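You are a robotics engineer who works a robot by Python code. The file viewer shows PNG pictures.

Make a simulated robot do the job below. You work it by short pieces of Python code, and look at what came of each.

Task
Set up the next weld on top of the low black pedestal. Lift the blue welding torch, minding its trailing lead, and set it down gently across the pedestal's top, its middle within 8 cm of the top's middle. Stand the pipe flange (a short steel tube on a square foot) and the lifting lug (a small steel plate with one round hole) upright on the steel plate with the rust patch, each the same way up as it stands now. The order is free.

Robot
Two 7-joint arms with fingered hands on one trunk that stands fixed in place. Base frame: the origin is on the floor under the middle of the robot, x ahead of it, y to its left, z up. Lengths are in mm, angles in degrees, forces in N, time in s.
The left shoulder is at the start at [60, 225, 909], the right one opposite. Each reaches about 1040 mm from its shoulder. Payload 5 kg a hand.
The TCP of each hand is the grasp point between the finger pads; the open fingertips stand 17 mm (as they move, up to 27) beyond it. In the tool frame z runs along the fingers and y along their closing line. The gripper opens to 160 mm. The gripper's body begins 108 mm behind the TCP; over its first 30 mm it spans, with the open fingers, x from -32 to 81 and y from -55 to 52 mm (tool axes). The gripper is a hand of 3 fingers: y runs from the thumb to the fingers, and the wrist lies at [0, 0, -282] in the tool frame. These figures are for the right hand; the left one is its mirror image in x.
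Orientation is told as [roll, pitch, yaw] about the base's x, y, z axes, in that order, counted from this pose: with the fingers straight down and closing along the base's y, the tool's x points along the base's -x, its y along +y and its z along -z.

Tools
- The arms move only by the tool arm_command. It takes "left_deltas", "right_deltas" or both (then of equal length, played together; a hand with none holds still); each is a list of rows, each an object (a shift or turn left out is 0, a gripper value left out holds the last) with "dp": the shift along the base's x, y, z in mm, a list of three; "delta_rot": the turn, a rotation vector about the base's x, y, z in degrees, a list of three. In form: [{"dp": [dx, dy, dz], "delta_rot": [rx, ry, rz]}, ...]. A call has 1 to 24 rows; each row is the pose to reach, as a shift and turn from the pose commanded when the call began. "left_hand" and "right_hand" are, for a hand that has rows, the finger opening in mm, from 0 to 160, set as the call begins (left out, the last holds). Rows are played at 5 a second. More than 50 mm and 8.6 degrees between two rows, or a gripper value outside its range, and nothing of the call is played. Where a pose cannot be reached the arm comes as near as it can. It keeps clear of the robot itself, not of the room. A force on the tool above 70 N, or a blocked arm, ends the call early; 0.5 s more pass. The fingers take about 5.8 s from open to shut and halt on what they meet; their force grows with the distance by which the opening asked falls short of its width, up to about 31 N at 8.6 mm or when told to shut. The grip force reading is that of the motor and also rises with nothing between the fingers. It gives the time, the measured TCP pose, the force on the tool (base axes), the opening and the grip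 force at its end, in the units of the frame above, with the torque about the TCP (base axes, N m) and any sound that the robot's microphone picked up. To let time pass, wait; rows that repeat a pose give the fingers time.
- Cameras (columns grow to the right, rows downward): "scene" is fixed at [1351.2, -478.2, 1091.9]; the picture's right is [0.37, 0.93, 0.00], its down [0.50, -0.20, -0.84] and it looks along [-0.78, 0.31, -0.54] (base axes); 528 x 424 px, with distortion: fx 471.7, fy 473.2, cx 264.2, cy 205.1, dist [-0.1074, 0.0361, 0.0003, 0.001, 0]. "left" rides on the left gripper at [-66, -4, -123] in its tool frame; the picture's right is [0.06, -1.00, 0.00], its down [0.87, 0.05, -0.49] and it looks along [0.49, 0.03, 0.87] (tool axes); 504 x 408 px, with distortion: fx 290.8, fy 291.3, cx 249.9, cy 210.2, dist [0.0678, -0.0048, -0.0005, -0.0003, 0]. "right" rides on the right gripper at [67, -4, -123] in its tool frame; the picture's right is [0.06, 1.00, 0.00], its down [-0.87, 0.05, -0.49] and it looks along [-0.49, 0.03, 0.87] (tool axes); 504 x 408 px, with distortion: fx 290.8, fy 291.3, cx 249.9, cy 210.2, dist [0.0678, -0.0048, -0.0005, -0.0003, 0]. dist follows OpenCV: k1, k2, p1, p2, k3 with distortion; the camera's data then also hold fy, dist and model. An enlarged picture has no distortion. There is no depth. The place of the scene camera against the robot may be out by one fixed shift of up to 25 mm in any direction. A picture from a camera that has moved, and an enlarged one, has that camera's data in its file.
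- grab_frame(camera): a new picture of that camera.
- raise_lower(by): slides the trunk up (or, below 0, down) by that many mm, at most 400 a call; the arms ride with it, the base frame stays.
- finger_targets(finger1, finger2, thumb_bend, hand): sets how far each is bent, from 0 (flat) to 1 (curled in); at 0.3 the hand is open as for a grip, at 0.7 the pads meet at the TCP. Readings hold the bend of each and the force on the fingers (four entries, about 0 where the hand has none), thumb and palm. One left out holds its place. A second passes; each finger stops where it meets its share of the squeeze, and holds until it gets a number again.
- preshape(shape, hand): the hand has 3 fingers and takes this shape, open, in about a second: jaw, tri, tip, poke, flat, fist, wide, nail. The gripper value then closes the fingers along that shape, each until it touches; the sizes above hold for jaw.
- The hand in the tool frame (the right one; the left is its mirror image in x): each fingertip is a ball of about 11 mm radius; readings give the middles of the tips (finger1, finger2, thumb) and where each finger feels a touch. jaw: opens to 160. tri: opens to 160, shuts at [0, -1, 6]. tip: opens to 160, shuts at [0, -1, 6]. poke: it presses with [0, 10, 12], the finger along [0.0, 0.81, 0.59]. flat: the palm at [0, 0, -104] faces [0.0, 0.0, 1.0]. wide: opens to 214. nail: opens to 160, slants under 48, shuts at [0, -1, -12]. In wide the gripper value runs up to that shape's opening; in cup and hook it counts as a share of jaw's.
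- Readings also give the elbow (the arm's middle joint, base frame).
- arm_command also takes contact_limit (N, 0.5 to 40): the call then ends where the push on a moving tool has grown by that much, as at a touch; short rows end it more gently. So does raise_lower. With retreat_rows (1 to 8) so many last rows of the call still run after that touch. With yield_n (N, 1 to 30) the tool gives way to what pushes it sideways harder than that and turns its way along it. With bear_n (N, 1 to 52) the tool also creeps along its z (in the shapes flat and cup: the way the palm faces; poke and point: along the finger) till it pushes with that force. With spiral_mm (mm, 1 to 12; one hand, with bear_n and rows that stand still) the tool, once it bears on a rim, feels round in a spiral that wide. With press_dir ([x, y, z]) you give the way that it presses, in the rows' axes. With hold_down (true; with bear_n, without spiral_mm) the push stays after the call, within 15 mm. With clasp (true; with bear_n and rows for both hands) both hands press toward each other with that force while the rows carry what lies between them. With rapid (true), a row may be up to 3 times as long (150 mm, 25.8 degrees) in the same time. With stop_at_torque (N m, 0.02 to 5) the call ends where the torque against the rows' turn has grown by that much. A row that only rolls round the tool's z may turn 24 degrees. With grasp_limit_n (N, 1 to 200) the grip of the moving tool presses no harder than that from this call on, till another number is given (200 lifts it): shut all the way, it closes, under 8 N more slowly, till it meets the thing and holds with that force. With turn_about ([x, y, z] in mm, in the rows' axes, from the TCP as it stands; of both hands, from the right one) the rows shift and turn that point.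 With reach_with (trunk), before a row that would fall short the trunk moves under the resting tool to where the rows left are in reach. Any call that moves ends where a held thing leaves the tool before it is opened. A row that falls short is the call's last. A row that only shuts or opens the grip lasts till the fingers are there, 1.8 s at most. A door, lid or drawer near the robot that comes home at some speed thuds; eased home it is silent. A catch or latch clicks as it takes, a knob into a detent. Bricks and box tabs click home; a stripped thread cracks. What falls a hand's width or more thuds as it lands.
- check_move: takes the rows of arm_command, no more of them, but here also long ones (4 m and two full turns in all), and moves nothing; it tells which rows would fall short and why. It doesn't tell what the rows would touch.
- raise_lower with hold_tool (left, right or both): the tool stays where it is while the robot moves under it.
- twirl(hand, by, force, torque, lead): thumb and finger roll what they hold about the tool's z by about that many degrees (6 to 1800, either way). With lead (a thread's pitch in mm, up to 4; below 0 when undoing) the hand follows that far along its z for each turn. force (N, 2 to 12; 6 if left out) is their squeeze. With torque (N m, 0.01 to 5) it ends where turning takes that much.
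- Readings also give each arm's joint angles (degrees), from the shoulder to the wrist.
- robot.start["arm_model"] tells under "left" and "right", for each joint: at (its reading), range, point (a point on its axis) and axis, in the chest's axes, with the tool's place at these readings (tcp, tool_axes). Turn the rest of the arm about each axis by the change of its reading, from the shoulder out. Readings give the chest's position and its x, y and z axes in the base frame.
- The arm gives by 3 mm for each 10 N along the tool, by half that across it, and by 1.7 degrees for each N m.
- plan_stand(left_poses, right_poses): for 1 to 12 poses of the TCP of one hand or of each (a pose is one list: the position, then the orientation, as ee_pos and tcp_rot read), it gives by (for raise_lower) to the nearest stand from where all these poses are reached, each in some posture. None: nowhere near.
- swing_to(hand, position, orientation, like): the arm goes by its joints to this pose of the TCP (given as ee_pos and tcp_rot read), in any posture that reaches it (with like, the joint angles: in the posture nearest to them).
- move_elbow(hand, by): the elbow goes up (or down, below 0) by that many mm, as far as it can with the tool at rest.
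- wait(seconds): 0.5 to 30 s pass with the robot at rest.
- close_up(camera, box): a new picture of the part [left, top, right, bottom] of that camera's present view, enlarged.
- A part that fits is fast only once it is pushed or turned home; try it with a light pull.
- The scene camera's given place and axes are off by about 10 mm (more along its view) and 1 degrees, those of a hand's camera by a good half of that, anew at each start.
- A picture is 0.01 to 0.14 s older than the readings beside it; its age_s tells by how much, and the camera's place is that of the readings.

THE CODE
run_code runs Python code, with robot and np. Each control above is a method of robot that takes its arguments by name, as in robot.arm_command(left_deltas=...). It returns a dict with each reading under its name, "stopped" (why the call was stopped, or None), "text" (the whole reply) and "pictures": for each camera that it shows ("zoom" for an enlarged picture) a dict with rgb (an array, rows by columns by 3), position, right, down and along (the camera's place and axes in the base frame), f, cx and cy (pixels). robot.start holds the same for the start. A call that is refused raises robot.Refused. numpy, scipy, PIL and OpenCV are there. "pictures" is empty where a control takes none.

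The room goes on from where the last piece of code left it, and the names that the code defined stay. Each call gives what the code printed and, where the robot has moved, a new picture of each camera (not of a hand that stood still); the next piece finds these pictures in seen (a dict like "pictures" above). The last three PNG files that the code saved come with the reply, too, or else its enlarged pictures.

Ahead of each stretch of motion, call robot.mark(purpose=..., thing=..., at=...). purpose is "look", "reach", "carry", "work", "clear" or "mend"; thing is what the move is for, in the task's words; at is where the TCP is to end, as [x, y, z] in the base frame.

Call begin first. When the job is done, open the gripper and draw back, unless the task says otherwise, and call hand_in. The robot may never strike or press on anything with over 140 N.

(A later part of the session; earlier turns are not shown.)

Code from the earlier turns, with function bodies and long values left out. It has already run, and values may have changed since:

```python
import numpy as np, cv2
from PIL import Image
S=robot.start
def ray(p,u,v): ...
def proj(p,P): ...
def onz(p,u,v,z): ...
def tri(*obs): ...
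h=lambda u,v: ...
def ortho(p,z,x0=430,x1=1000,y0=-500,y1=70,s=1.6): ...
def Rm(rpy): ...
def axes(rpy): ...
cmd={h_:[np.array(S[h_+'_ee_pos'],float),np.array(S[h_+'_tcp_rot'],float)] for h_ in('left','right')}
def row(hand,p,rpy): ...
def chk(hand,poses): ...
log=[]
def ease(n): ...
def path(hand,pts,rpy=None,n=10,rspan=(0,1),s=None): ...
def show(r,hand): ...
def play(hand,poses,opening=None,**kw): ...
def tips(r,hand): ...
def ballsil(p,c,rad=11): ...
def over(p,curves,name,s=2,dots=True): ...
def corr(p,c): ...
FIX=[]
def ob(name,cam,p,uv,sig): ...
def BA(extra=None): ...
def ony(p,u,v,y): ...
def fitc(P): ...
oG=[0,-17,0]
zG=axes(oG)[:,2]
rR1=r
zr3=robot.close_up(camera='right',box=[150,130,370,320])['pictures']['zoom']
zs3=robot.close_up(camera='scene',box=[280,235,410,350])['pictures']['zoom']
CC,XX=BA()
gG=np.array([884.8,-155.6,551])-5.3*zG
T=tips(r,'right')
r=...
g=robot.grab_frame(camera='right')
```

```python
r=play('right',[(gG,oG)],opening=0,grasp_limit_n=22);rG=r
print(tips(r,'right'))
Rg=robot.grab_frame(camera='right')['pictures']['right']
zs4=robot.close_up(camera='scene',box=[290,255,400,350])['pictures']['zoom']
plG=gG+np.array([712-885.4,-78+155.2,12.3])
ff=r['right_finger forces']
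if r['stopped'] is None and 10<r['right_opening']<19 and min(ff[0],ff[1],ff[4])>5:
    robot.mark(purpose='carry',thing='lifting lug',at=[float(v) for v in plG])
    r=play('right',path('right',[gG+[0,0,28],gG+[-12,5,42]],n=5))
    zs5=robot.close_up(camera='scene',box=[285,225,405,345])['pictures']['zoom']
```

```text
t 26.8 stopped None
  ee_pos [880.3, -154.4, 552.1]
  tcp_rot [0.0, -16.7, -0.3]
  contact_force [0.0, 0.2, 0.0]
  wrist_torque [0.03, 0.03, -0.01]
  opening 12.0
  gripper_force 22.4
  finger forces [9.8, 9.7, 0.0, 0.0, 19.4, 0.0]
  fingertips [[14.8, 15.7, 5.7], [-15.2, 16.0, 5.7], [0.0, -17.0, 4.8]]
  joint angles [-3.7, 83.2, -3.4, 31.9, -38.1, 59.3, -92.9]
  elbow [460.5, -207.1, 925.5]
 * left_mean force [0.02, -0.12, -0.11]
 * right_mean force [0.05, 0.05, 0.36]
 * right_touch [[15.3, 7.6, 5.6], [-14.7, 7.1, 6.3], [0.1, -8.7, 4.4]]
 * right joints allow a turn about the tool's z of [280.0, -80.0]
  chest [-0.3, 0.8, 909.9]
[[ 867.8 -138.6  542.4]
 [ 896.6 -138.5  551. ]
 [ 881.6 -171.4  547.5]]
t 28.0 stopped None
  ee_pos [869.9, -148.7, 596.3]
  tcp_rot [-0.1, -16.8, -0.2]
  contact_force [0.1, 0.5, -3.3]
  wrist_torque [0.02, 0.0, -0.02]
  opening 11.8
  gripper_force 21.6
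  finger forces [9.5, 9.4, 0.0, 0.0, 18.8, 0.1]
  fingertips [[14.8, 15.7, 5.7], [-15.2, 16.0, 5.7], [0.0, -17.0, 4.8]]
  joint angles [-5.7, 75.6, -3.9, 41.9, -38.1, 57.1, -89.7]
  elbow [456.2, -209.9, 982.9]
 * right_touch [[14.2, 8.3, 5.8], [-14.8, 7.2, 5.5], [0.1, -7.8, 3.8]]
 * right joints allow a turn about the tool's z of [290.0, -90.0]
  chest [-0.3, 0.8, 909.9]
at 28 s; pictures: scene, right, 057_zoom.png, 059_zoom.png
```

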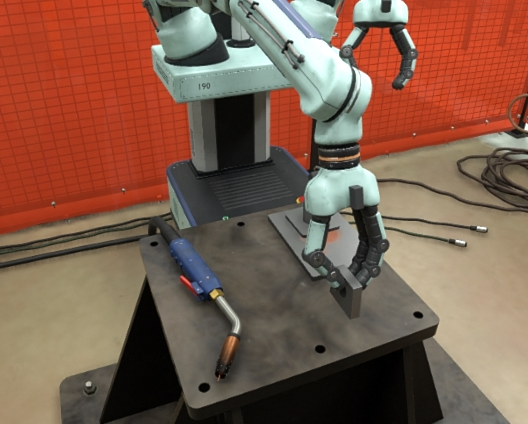

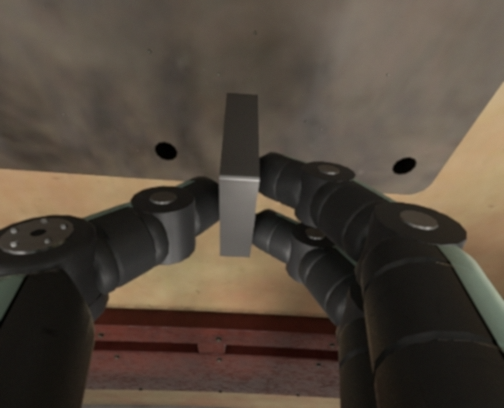

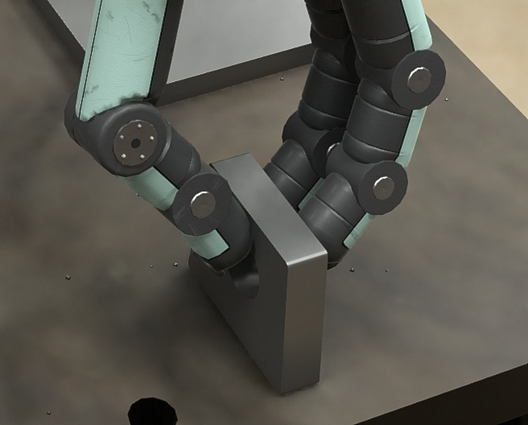

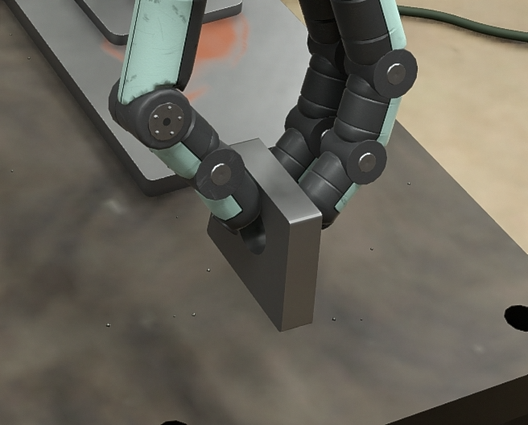

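```python
def camtcp(p,hand='right'):
    # TCP as told by the hand camera's pose
    A=np.stack([p['right'],p['down'],p['along']],1)
    q=S['pictures'][hand];A0=np.stack([q['right'],q['down'],q['along']],1)
    return p['position']+A@(A0.T@(np.array(S[hand+'_ee_pos'])-q['position']))
print('grasp by camera',camtcp(Rg),'now',camtcp(seen['right']))
p0=cmd['right'][0]
r=play('right',path('right',[p0+[-50,22,10],plG+[5,-2,52],plG+[0,0,8]],oG,n=11))
print('by camera',camtcp(robot.grab_frame(camera='right')['pictures']['right']),plG)
if r['stopped'] is None and r['right_contact_force'][2]<-1.5:
    r=play('right',[(plG+[0,0,d],oG) for d in (5.5,3.5,2,1,0,-1,-2,-3,-4,-5)],contact_limit=3.5)
zs6=robot.close_up(camera='scene',box=[275,185,395,290])['pictures']['zoom']
print('by camera',camtcp(robot.grab_frame(camera='right')['pictures']['right']))
```

```text
grasp by camera [ 882.1 -154.9  554.8] now [ 870.7 -149.3  598. ]
t 30.6 stopped None
  ee_pos [709.0, -79.4, 577.3]
  tcp_rot [-0.1, -16.8, -0.3]
  contact_force [0.7, 0.4, -3.5]
  wrist_torque [-0.03, 0.0, 0.01]
  opening 11.7
  gripper_force 22.0
  finger forces [9.9, 9.6, 0.0, 0.1, 19.4, 0.0]
  fingertips [[14.8, 15.7, 5.7], [-15.2, 16.0, 5.7], [0.0, -17.0, 4.8]]
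  joint angles [-20.8, 60.1, -13.7, 90.0, -38.5, 25.2, -55.0]
  elbow [405.8, -170.4, 1110.1]
 * right_touch [[14.5, 8.3, 6.3], [-14.6, 7.6, 5.5], [0.4, -8.3, 4.2]]
 * right joints allow a turn about the tool's z of [310.0, -130.0]
  chest [-0.2, 0.8, 909.9]
by camera [710.9 -78.2 576.5] [709.9 -78.4 568.4]
t 33.1 stopped stopped in row 10 (right hand): the force on the tool changed by as much as was asked; the commanded pose now lies on the row's line, as far along as the tool got
  ee_pos [709.1, -77.8, 566.8]
  tcp_rot [0.0, -16.7, -0.3]
  contact_force [-1.1, 1.1, -2.6]
  wrist_torque [0.05, 0.01, -0.02]
  opening 11.8
  gripper_force 21.9
  finger forces [10.1, 10.1, 0.0, 0.1, 20.1, 0.0]
  fingertips [[14.8, 15.7, 5.7], [-15.2, 16.0, 5.7], [0.0, -17.0, 4.8]]
  joint angles [-20.7, 61.1, -14.0, 89.9, -38.4, 24.2, -54.4]
  elbow [410.3, -161.8, 1099.8]
 * right_touch [[15.5, 8.1, 6.8], [-14.2, 7.4, 5.8], [0.4, -7.8, 3.8]]
 * right joints allow a turn about the tool's z of [310.0, -130.0]
 * stopped in row 10 (right hand) the force on the tool changed by as much as was asked; the commanded pose now lies on the row's line, as far along as the tool got
  chest [-0.3, 0.8, 909.9]
by camera [709.4 -76.3 566.4]
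at 33 s; pictures: scene, right, 064_zoom.png
```

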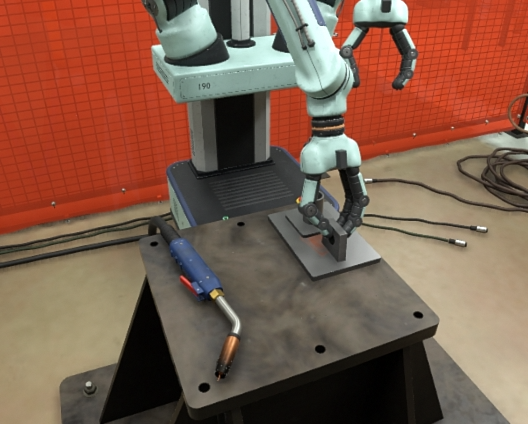

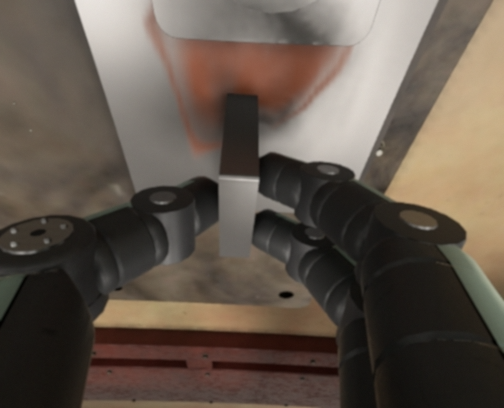

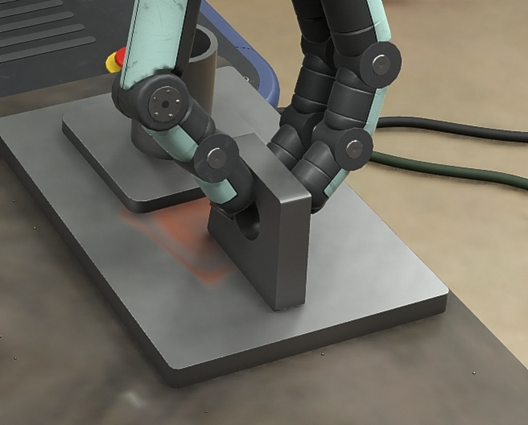

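```python
b=corr(zs6,CC[0])
t1,t2,b1,b2=onz(b,284,203,572.6),onz(b,309,196,572.6),onz(b,277,310,513.6),onz(b,305,303,513.6)
print(t1,t2,b1,b2,onz(b,208,228,513.6))
ok=abs(t1[1]-b1[1])<2.5 and abs(t2[1]-b2[1])<2.5
ax=XX['s2']-XX['s1'];ax[2]=0;ax/=np.linalg.norm(ax);yawT=np.degrees(np.arctan2(ax[1],ax[0]))
oT=[0,0,yawT];gT=XX['s1']+47*ax;gT[2]=523;print(gT,yawT,ok)
if ok:
    p0,o0=cmd['right']
    up=p0+[0,-6,55]
    robot.mark(purpose='clear',thing='lifting lug',at=[float(v) for v in up])
    r=play('right',[(p0,o0)],opening=50)
    if r['right_opening']>40:
        r=play('right',path('right',[p0+[0,0,35],up],n=4),opening=68)
        robot.mark(purpose='reach',thing='blue welding torch',at=[float(v) for v in gT])
        pre=gT+[0,0,62]
        r=play('right',path('right',[up+[0,-40,35],pre+[0,10,75],pre],oT,n=12,rspan=(0,.9)));rR2=r
zs7=robot.close_up(camera='scene',box=[265,180,395,290])['pictures']['zoom']
zs8=robot.close_up(camera='scene',box=[130,190,260,315])['pictures']['zoom']
```

```text
[740.9 -84.5 572.6] [740.4 -71.  572.6] [746.1 -85.3 513.6] [746.5 -70.3 513.6] [676.8 -85.3 513.6]
[ 653.5 -347.6  523. ] 9.947703664472607 True
t 34.7 stopped None
  ee_pos [709.1, -77.9, 566.8]
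  tcp_rot [-0.1, -16.7, -0.2]
  contact_force [-0.9, 0.4, 0.6]
  wrist_torque [0.03, 0.01, -0.01]
  opening 49.2
  gripper_force 0.0
  finger forces [0.0, 0.0, 0.0, 0.0, 0.0, 0.0]
  fingertips [[14.9, 34.4, 6.9], [-15.8, 35.1, 6.9], [0.2, -37.0, 5.3]]
  joint angles [-20.8, 61.1, -14.0, 89.9, -38.5, 24.1, -54.3]
  elbow [410.3, -161.8, 1099.8]
 * left_mean force [-0.11, -0.01, 0.03]
 * right_mean force [-0.49, -0.26, -0.1]
 * right joints allow a turn about the tool's z of [310.0, -130.0]
  chest [-0.4, 0.8, 909.9]
t 35.9 stopped None
  ee_pos [707.7, -84.3, 621.6]
  tcp_rot [-0.1, -16.8, -0.2]
  contact_force [0.4, 0.2, 0.3]
  wrist_torque [0.02, -0.01, -0.03]
  opening 67.0
  gripper_force 0.0
  finger forces [0.0, 0.1, 0.1, 0.0, 0.0, 0.1]
  fingertips [[14.8, 43.7, 6.8], [-14.9, 44.5, 6.9], [-0.4, -46.7, 4.8]]
  joint angles [-20.9, 55.0, -12.4, 91.3, -39.0, 29.6, -58.2]
  elbow [389.2, -185.2, 1137.7]
 * right joints allow a turn about the tool's z of [320.0, -130.0]
  chest [-0.4, 0.8, 909.9]
t 38.8 stopped None
  ee_pos [652.8, -348.1, 585.2]
  tcp_rot [0.0, -0.3, 10.1]
  contact_force [-0.2, -0.3, -0.1]
  wrist_torque [0.0, 0.0, 0.01]
  opening 67.4
  gripper_force 0.1
  finger forces [0.1, 0.0, 0.0, 0.0, 0.0, 0.0]
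  fingertips [[14.8, 43.7, 6.8], [-14.9, 44.5, 6.9], [-0.4, -46.7, 4.8]]
  joint angles [11.2, 49.9, -2.0, 86.1, -40.0, 49.5, -105.8]
  elbow [385.4, -364.6, 1103.4]
 * right joints allow a turn about the tool's z of [360.0, -80.0]
  chest [-0.4, 0.8, 909.9]
at 39 s; pictures: scene, right, 070_zoom.png, 071_zoom.png
```

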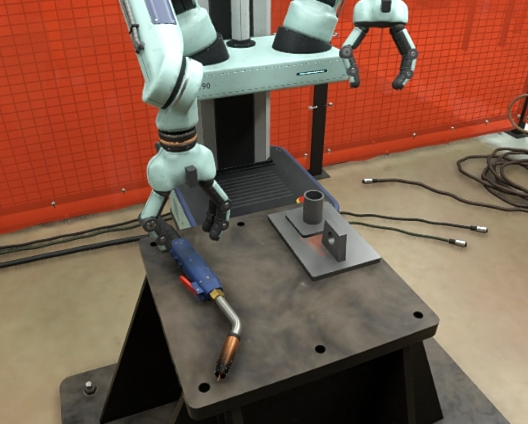

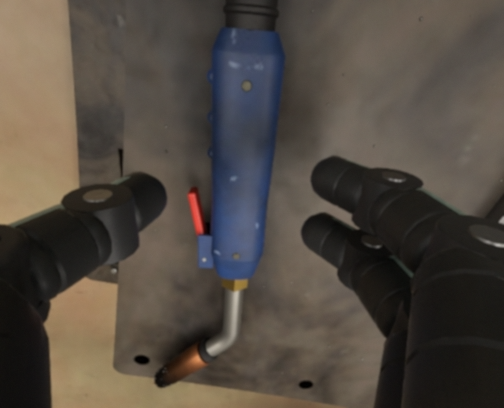

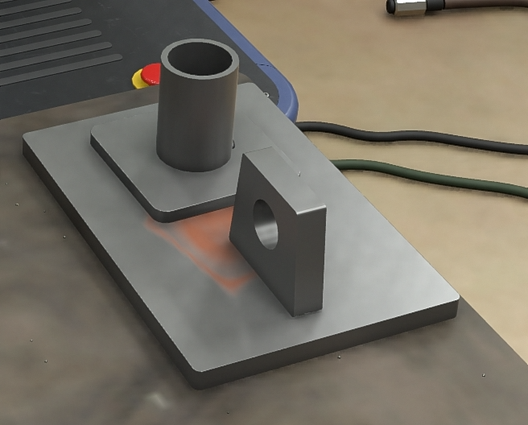

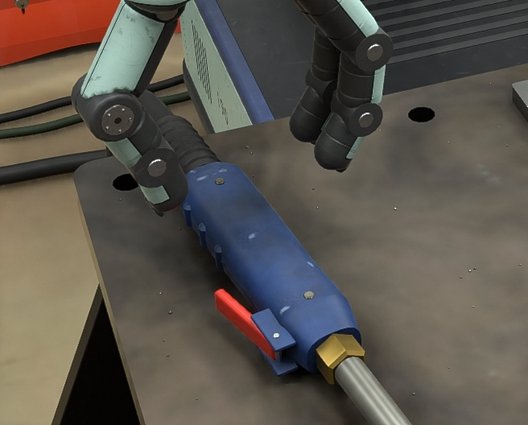

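```python
R2=corr(seen['right'],CC[2]);b=corr(zs8,CC[0]);ay=np.array([-ax[1],ax[0],0])
loc=lambda P:np.array([(P-gT)@ax,(P-gT)@ay,P[2]])
for n,u,v in [('s1',(247,86),(219.5,181)),('s2',(236,256.5),(309,295)),('trig end',(193,188),(219,291)),('pivot',(205.5,260),(276,335))]:
    P,e=tri((R2,*u),(b,*v));print(n,P,loc(P),np.round(e,1))
for n,uv in [('L',(213,100)),('R',(282,100)),('L',(212,170)),('R',(273,170)),('L',(213,250)),('R',(263,250)),('bump1',(208,76)),('bump2',(208,118)),('bump3',(208,153)),('rear',(250,29)),('front',(235,278)),('tip',(159,385)),('bend',(230,338))]:
    print(n,loc(onz(R2,*uv,519)))
Image.fromarray(ortho(R2,519,550,950,-460,-240,2.2)).save('o1.png')
```

```text
s1 [ 606.5 -355.2  535.9] [-47.6   0.7 535.9] [0.7 0.7]
s2 [ 720.5 -335.3  536.5] [ 68.1   0.6 536.5] [0.7 0.7]
trig end [ 681.5 -375.6  520.5] [ 22.7 -32.4 520.5] [0.2 0.2]
pivot [ 735.3 -357.   528.9] [ 78.9 -23.4 528.9] [1.3 1.3]
L [-36.2 -18.8 519. ]
R [-39.4  23.  519. ]
L [  8.8 -19.1 519. ]
R [  5.6  22.7 519. ]
L [ 76.9 -17.6 519. ]
R [ 73.9  22.4 519. ]
bump1 [-49.  -21.8 519. ]
bump2 [-25.5 -21.9 519. ]
bump3 [ -3.  -21.9 519. ]
rear [-73.4   1.  519. ]
front [104.9   1.5 519. ]
tip [258.8 -71.8 519. ]
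bend [180.4   0.5 519. ]
at 39 s; pictures: o1.png
```

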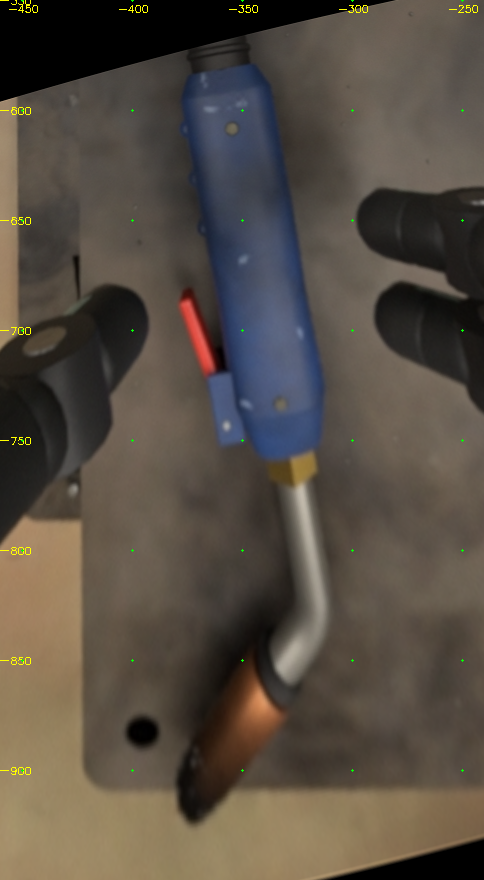

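```python
gT0=gT.copy()
gT=gT0-1*ax+2.4*ay;gT[2]=523
robot.mark(purpose='reach',thing='blue welding torch',at=[float(v) for v in gT])
r=play('right',path('right',[gT],oT,n=6))
if r['stopped'] is None and np.linalg.norm(r['right_contact_force'])<3:
    r=play('right',[(gT,oT)],opening=0,grasp_limit_n=200);rT=r
zs9=robot.close_up(camera='scene',box=[130,200,260,325])['pictures']['zoom']
```

```text
t 40.2 stopped None
  ee_pos [651.7, -344.6, 522.4]
  tcp_rot [0.0, -0.3, 10.1]
  contact_force [0.2, -0.1, 0.7]
  wrist_torque [-0.03, 0.03, -0.03]
  opening 67.4
  gripper_force 0.1
  finger forces [0.1, 0.0, 0.0, 0.0, 0.0, 0.0]
  fingertips [[14.8, 43.7, 6.8], [-14.9, 44.5, 6.9], [-0.4, -46.7, 4.8]]
  joint angles [12.6, 56.1, -2.7, 84.7, -40.1, 43.6, -102.7]
  elbow [408.7, -366.5, 1061.1]
 * right joints allow a turn about the tool's z of [350.0, -80.0]
  chest [-0.4, 0.7, 909.9]
t 42.2 stopped None
  ee_pos [652.0, -345.0, 521.9]
  tcp_rot [0.1, -0.3, 10.4]
  contact_force [1.9, -1.4, 0.3]
  wrist_torque [0.01, 0.06, 0.09]
  opening 37.0
  gripper_force 31.3
  finger forces [15.0, 13.0, 0.0, 0.1, 27.7, 0.0]
  fingertips [[15.3, 26.9, 6.1], [-15.0, 26.1, 5.6], [-0.4, -32.2, 4.1]]
  joint angles [12.6, 56.2, -2.6, 84.7, -40.1, 43.6, -102.9]
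  elbow [405.5, -365.4, 1058.8]
 * left_mean force [-0.15, -0.05, -0.02]
 * right_mean force [0.42, -0.11, -0.04]
 * right_touch [[14.9, 18.9, 6.1], [-15.0, 18.0, 5.4], [4.7, -23.4, 3.5]]
 * right joints allow a turn about the tool's z of [350.0, -80.0]
  chest [-0.3, 0.7, 909.9]
at 42 s; pictures: scene, right, 075_zoom.png
```

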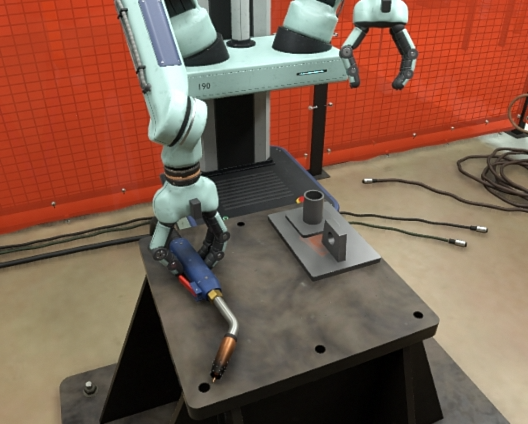

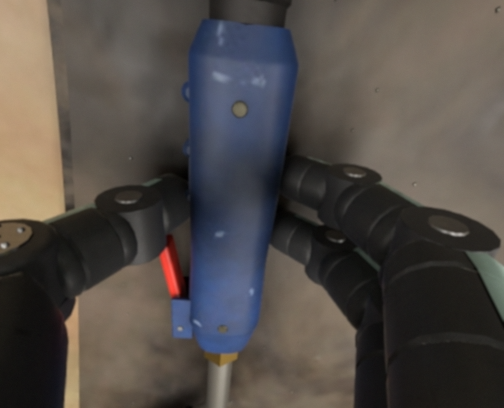

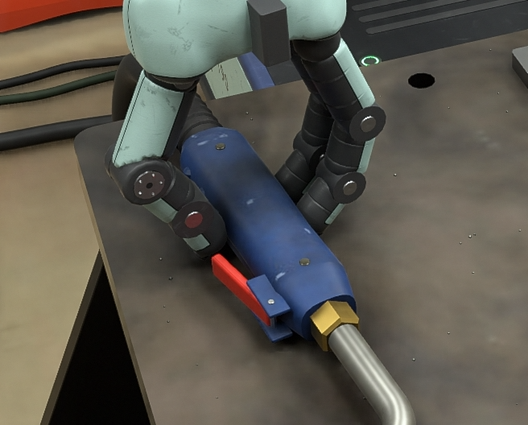

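```python
Rt0=seen['right']
plT=np.array([665,-220,523.])
robot.mark(purpose='carry',thing='blue welding torch',at=[float(v) for v in plT])
r=play('right',path('right',[gT+[0,0,28],gT+[0,6,40]],n=7))
zs10=robot.close_up(camera='scene',box=[110,180,290,400])['pictures']['zoom']
```

```text
t 44.0 stopped None
  ee_pos [652.9, -339.2, 561.4]
  tcp_rot [0.1, -0.4, 10.2]
  contact_force [-0.1, 0.4, -10.3]
  wrist_torque [0.06, -0.3, 0.0]
  opening 36.7
  gripper_force 31.0
  finger forces [12.5, 14.8, 0.0, 0.0, 25.7, 0.1]
  fingertips [[15.3, 26.9, 6.1], [-15.3, 25.1, 5.6], [-0.4, -32.2, 4.1]]
  joint angles [11.1, 52.0, -2.2, 86.5, -40.2, 46.6, -103.4]
  elbow [391.9, -361.3, 1092.6]
 * right_touch [[15.9, 18.9, 6.6], [-15.4, 18.0, 4.6], [3.5, -24.3, 5.6]]
 * right joints allow a turn about the tool's z of [360.0, -80.0]
  chest [-0.1, 0.5, 909.9]
at 44 s; pictures: scene, right, 078_zoom.png
```

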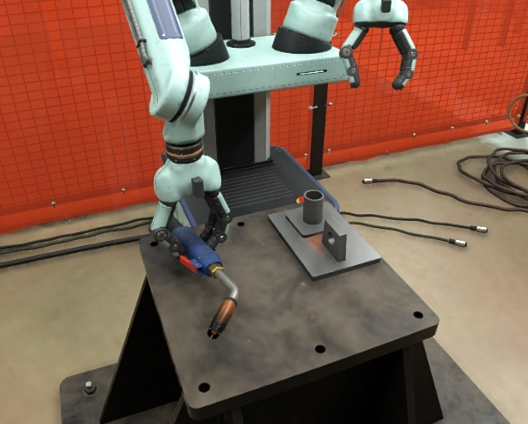

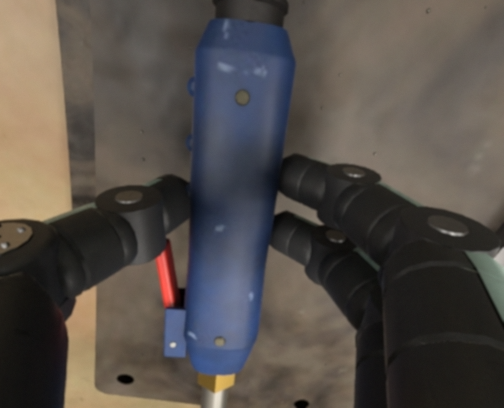

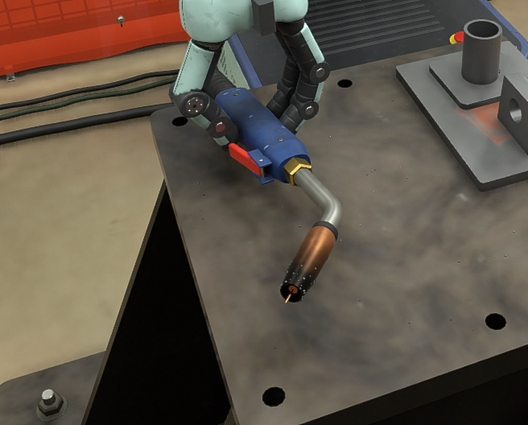

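```python
zs11=robot.close_up(camera='scene',box=[135,205,245,300])['pictures']['zoom']
zr4=robot.close_up(camera='right',box=[130,0,380,200])['pictures']['zoom']
Lx=robot.grab_frame(camera='left')['pictures']['left']
zl5=robot.close_up(camera='left',box=[350,70,504,240])['pictures']['zoom']
R3=robot.grab_frame(camera='right')['pictures']['right']
print(np.abs(R3['rgb'].astype(int)-seen['right']['rgb']).mean())
```

```text
1.926937441643324
at 44 s; pictures: 080_zoom.png, 081_zoom.png, 083_zoom.png
```

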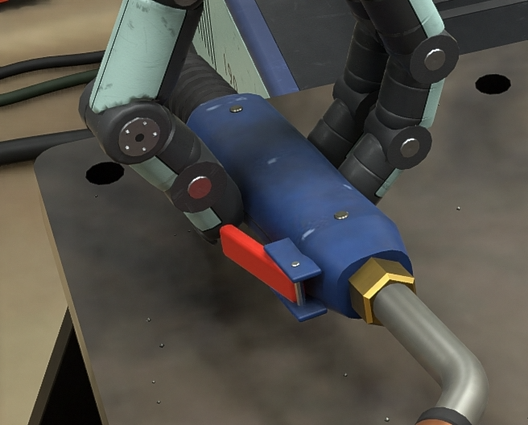

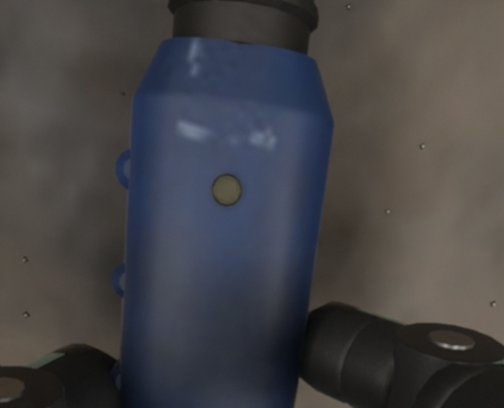

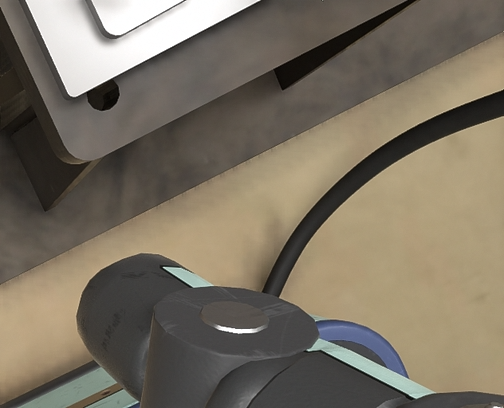

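```python
a=corr(R3,CC[2]);b=corr(zs11,CC[0])
s1,e1=tri((a,242,97),(b,236,109.5));s2,e2=tri((a,219.5,342),(b,341,215));pv,e3=tri((a,173,345),(b,295.5,263.5))
d=s2-s1;print(s1,s2,pv,np.round(e1+e2+e3,1),np.linalg.norm(d),'pitch',np.degrees(np.arcsin(d[2]/np.linalg.norm(d))),'yaw',np.degrees(np.arctan2(d[1],d[0])))
d/=np.linalg.norm(d);up_=np.array([0,0,1.])-d*d[2];up_/=np.linalg.norm(up_)
for s in (-26,-60,-88,-110): print(s,s1-17*up_+s*d)
a0=corr(Rt0,CC[2]);b0=corr(zs9,CC[0])
print(tri((a0,239.5,109),(b0,220.5,146)),tri((a0,223,329),(b0,305,262)),tri((a0,180,329),(b0,271,301)))
```

```text
[ 604.6 -347.7  565.9] [ 717.5 -332.1  587.3] [ 732.9 -354.6  582.1] [0.8 0.8 1.1 1.1 1.1 1.1] 115.96432777220937 pitch 10.667219795264133 yaw 7.87454567827981
-26 [ 582.4 -350.8  544.4]
-60 [ 549.3 -355.3  538.1]
-88 [ 522.  -359.1  532.9]
-110 [ 500.6 -362.1  528.8]
(array([ 606.3, -354.9,  536.3]), [0.48943487979833766, 0.4894348797981591]) (array([ 720.4, -337.5,  536.3]), [0.7424045455901958, 0.742404545590252]) (array([ 735. , -360.2,  529.3]), [0.6522294788469256, 0.6522294788469722])
at 44 s; pictures: none, as the robot has not moved
```

```python
p0=cmd['right'][0]
oT2=[0,4,11.5]
r=play('right',path('right',[p0+[2,25,16],plT+[0,-20,58],plT+[0,0,32]],oT2,n=14))
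zs12=robot.close_up(camera='scene',box=[165,180,355,370])['pictures']['zoom']
Lx=robot.grab_frame(camera='left')['pictures']['left']
zl5=robot.close_up(camera='left',box=[350,40,504,240])['pictures']['zoom']
```

```text
t 47.4 stopped None
  ee_pos [665.9, -218.8, 553.4]
  tcp_rot [0.3, 3.7, 11.6]
  contact_force [0.5, -0.4, -8.6]
  wrist_torque [-0.04, -0.22, 0.09]
  opening 37.2
  gripper_force 31.3
  finger forces [13.6, 14.0, 0.0, 0.0, 27.1, 0.0]
  fingertips [[14.5, 25.6, 6.3], [-15.3, 25.1, 5.6], [-0.4, -32.2, 4.1]]
  joint angles [0.4, 59.3, -2.0, 80.4, -41.0, 54.6, -97.4]
  elbow [424.6, -284.2, 1069.1]
 * right_touch [[15.1, 18.8, 5.9], [-15.1, 17.6, 4.9], [2.9, -23.6, 4.6]]
 * right joints allow a turn about the tool's z of [350.0, -80.0]
  chest [-0.1, 0.7, 909.9]
at 47 s; pictures: scene, right, 086_zoom.png, 088_zoom.png
```

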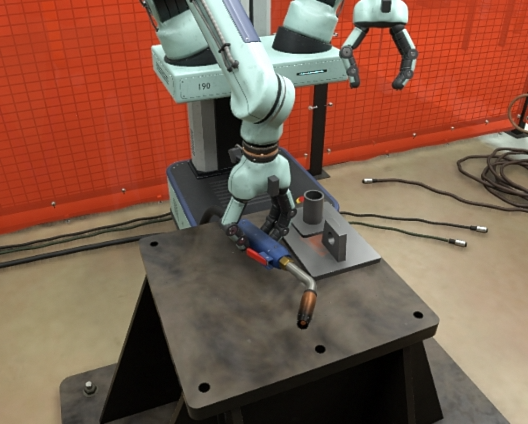

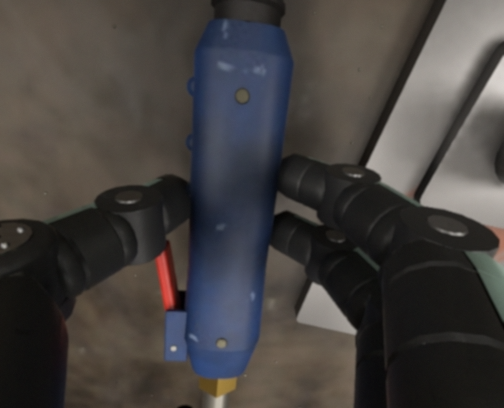

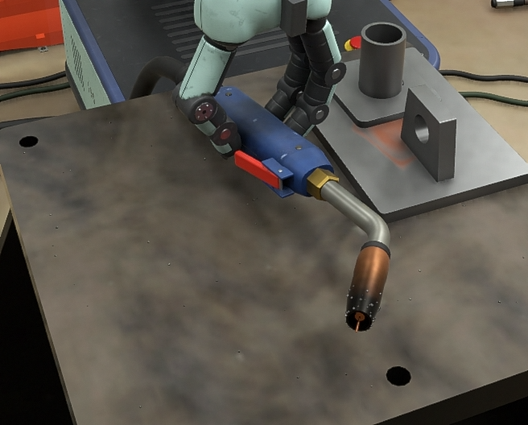

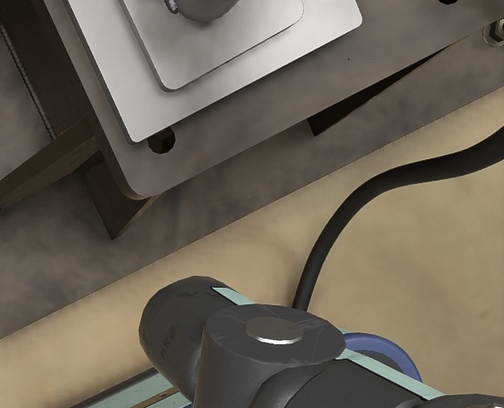

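```python
r=play('right',[(plT+[0,0,d],oT2) for d in (29,25,21,17,13.5,10.5,8,6,4,2.5,1,0,-1)],contact_limit=11)
zs13=robot.close_up(camera='scene',box=[185,195,345,365])['pictures']['zoom']
zs14=robot.close_up(camera='scene',box=[210,210,310,295])['pictures']['zoom']
```

```text
t 50.4 stopped None
  ee_pos [664.9, -220.5, 524.4]
  tcp_rot [0.4, 4.3, 11.6]
  contact_force [2.3, -0.3, -1.8]
  wrist_torque [0.1, 0.2, 0.07]
  opening 37.0
  gripper_force 30.9
  finger forces [18.1, 11.9, 0.0, 0.0, 30.3, 0.0]
  fingertips [[14.5, 25.6, 6.3], [-15.3, 25.1, 5.6], [-0.4, -30.7, 4.1]]
  joint angles [1.5, 62.7, -2.0, 78.6, -41.0, 53.2, -97.2]
  elbow [436.5, -284.0, 1047.3]
 * right_touch [[14.4, 18.2, 5.0], [-14.9, 17.9, 6.4], [2.7, -24.3, 4.8]]
 * right joints allow a turn about the tool's z of [350.0, -80.0]
  chest [-0.2, 0.7, 909.9]
at 50 s; pictures: scene, right, 091_zoom.png, 092_zoom.png
```

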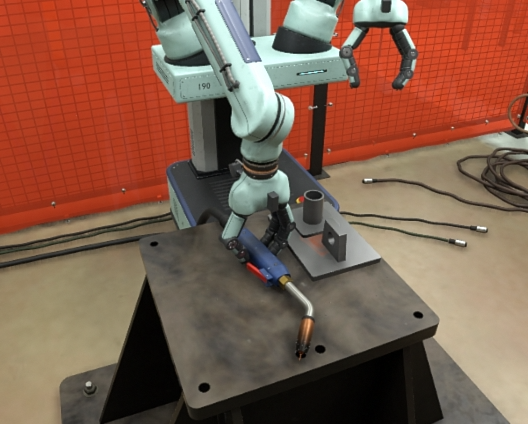

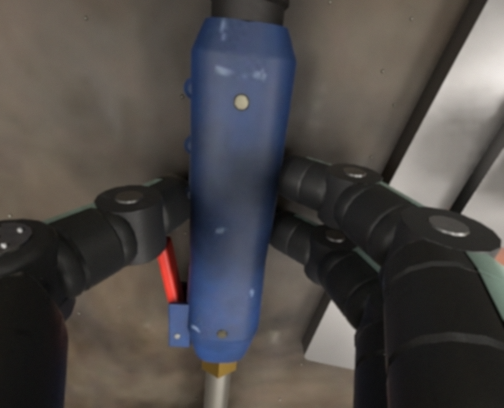

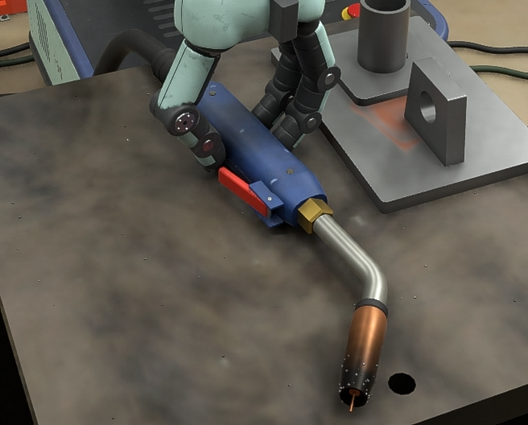

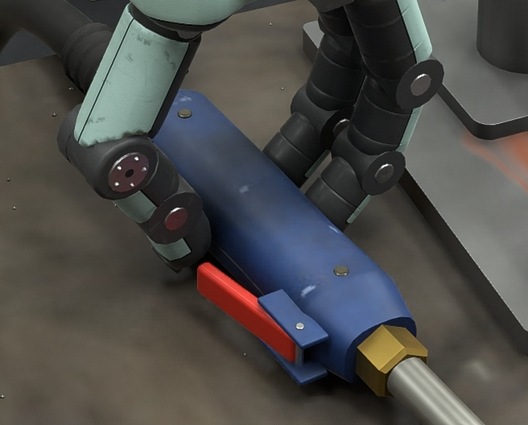

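```python
a=corr(seen['right'],CC[2]);b=corr(zs14,CC[0])
s1,e1=tri((a,241.5,102),(b,184,113));s2,e2=tri((a,222,334),(b,341,270));pv,e3=tri((a,177,336),(b,299.5,326))
d=s2-s1;print(s1,s2,pv,np.round(e1+e2+e3,1),np.linalg.norm(d),'pitch',np.degrees(np.arcsin(d[2]/np.linalg.norm(d))),'yaw',np.degrees(np.arctan2(d[1],d[0])))
print(tips(r,'right'),camtcp(seen['right']),cmd['right'])
print('trigger end',onz(b,201,264,521+pv[2]-529))
```

```text
[ 620.1 -230.3  537.5] [ 733.8 -210.9  538.8] [ 749.2 -233.5  531.8] [0.9 0.9 1.1 1.1 1.  1. ] 115.34539012579309 pitch 0.6441217971510177 yaw 9.715217636706988
[[ 645.1 -198.4  519.4]
 [ 674.4 -192.9  517.8]
 [ 671.1 -250.5  520.1]] [ 665.6 -220.4  525.3] [array([ 665., -220.,  522.]), array([ 0. ,  4. , 11.5])]
trigger end [ 694.6 -251.9  523.8]
at 50 s; pictures: none, as the robot has not moved
```

```python
p0,o0=cmd['right']
restR=np.array([600,-330,770.])
robot.mark(purpose='clear',thing='blue welding torch',at=[float(v) for v in restR])
r=play('right',[(p0,o0)],opening=64)
if r['right_opening']>58 and max(r['right_finger forces'])<1 and np.linalg.norm(r['right_contact_force'])<2.5:
    r=play('right',path('right',[p0+[-2,0,90],p0+[-8,0,170],restR],[0,0,8],n=12,rspan=(.25,1)))
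zs15=robot.close_up(camera='scene',box=[185,180,395,370])['pictures']['zoom']
zs16=robot.close_up(camera='scene',box=[265,180,395,290])['pictures']['zoom']
```

```text
t 53.4 stopped None
  ee_pos [663.5, -219.1, 526.3]
  tcp_rot [0.6, 4.7, 11.6]
  contact_force [-0.6, -1.2, 0.7]
  wrist_torque [-0.01, 0.04, 0.02]
  opening 64.2
  gripper_force 0.0
  finger forces [0.0, 0.0, 0.0, 0.1, 0.0, 0.1]
  fingertips [[15.3, 41.9, 6.1], [-15.2, 43.1, 6.9], [0.5, -44.3, 4.9]]
  joint angles [1.6, 62.7, -1.8, 78.1, -40.9, 54.4, -98.0]
  elbow [434.2, -289.3, 1044.8]
 * left_mean force [-0.11, -0.06, 0.05]
 * right_mean force [0.31, 0.11, -1.9]
 * right joints allow a turn about the tool's z of [350.0, -80.0]
  chest [-0.4, 0.8, 909.9]
t 56.2 stopped None
  ee_pos [600.8, -331.3, 768.5]
  tcp_rot [0.1, -0.5, 8.2]
  contact_force [0.6, -1.0, -0.3]
  wrist_torque [0.04, 0.0, -0.01]
  opening 64.3
  gripper_force 0.2
  finger forces [0.1, 0.1, 0.1, 0.1, 0.0, 0.1]
  fingertips [[15.3, 41.9, 6.1], [-15.2, 43.1, 6.9], [0.5, -44.3, 4.9]]
  joint angles [4.3, 28.6, -1.6, 95.6, -41.0, 65.0, -108.4]
  elbow [285.3, -356.6, 1217.3]
 * right joints allow a turn about the tool's z of [360.0, -70.0]
  chest [-0.5, 0.8, 909.9]
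at 56 s; pictures: scene, right, 096_zoom.png, 097_zoom.png
```

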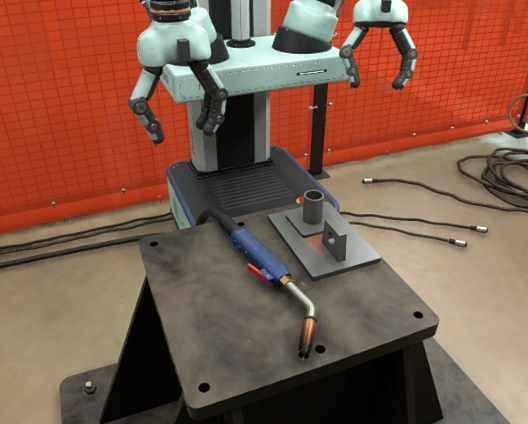

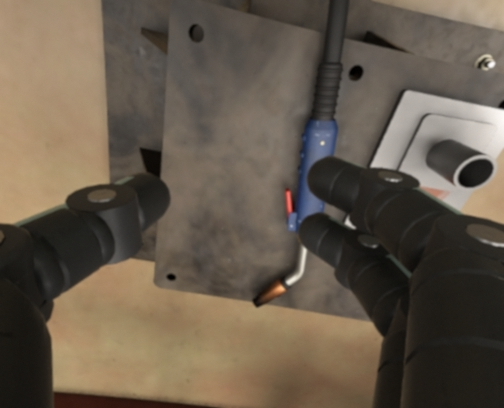

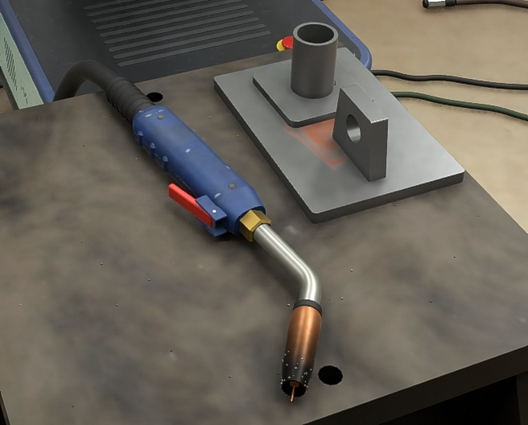

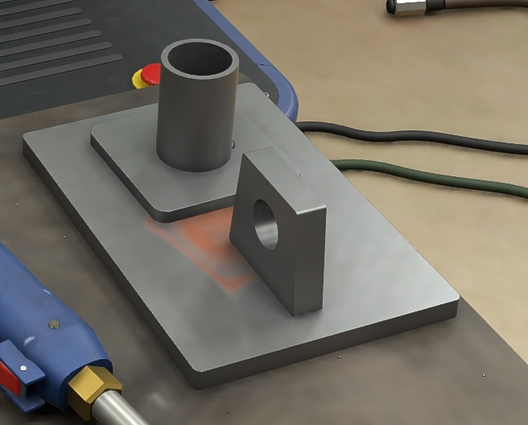

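```python
r=robot.wait(seconds=2)
zs17=robot.close_up(camera='scene',box=[185,180,395,370])['pictures']['zoom']
g1,g2=[cv2.cvtColor(z['rgb'],cv2.COLOR_RGB2GRAY).astype(np.float32) for z in (zs15,zs17)]
print('shift px',cv2.phaseCorrelate(g1[100:250,120:280],g2[100:250,120:280]),cv2.phaseCorrelate(g1[250:410,270:318],g2[250:410,270:318]))
b=corr(zs17,CC[0]);mid=(XX['B']+XX['D'])/2
rear=onz(b,112,84,519);tip=onz(b,294,388,514);h0=onz(b,146,116,519);h1=onz(b,250,219,519)
print('top middle',mid,'rear',rear,'tip',tip,'handle',h0,h1)
print('torch middle off by',np.linalg.norm(((rear+tip)/2-mid)[:2]),'handle middle off by',np.linalg.norm(((h0+h1)/2-mid)[:2]))
print([l for q in log for l in q['text'].splitlines() if 'sound' in l.lower() or 'thud' in l.lower() or 'click' in l.lower()])
Image.fromarray(ortho(corr(robot.grab_frame(camera='scene')['pictures']['scene'],CC[0]),513)).save('o1.png')
```

```text
shift px ((-0.0004651952067149523, -0.00884595927939813), 0.9981087675094604) ((0.0032406584198199084, 0.009203549533069122), 0.9948982467874885)
top middle [ 725.1 -210.5  501.1] rear [ 527.9 -249.1  519. ] tip [ 920.7 -244.5  514. ] handle [ 590.4 -235.9  519. ] [ 757.3 -204.5  519. ]
torch middle off by 36.34860557844332 handle middle off by 52.18672843735774
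[]
at 58 s; pictures: scene, o1.png
```

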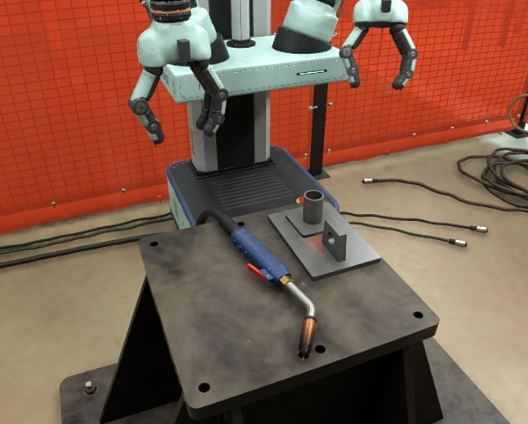

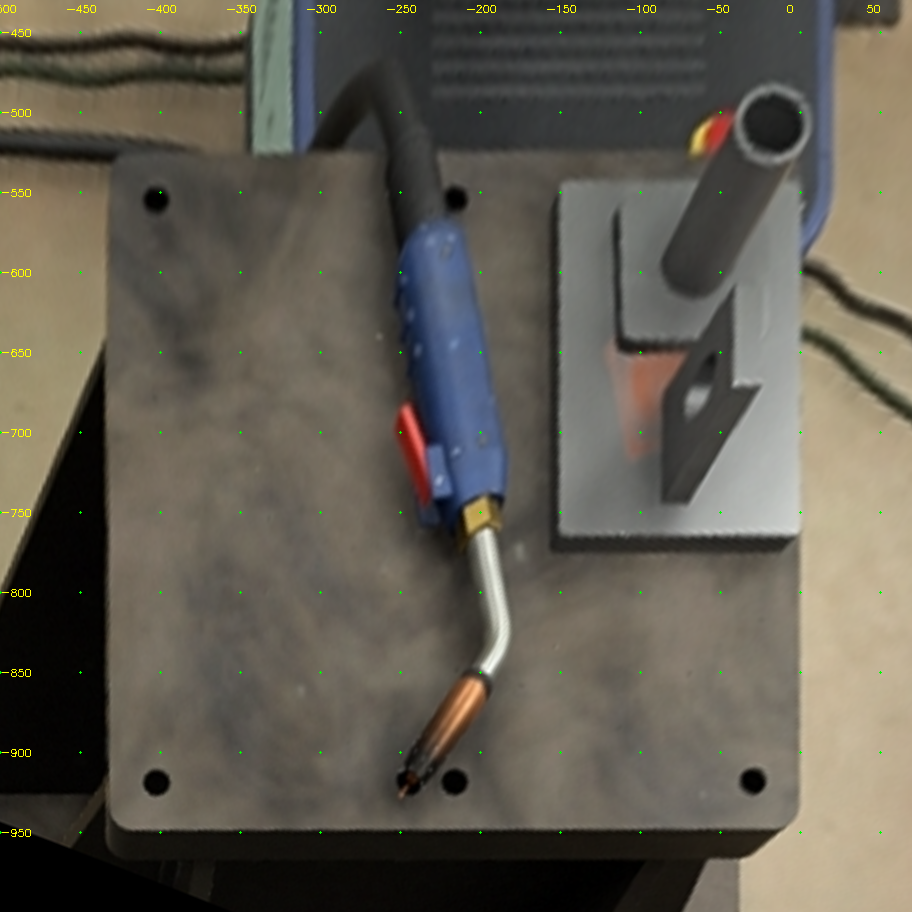

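Request:
hand_in()

```text
Handed in.
```

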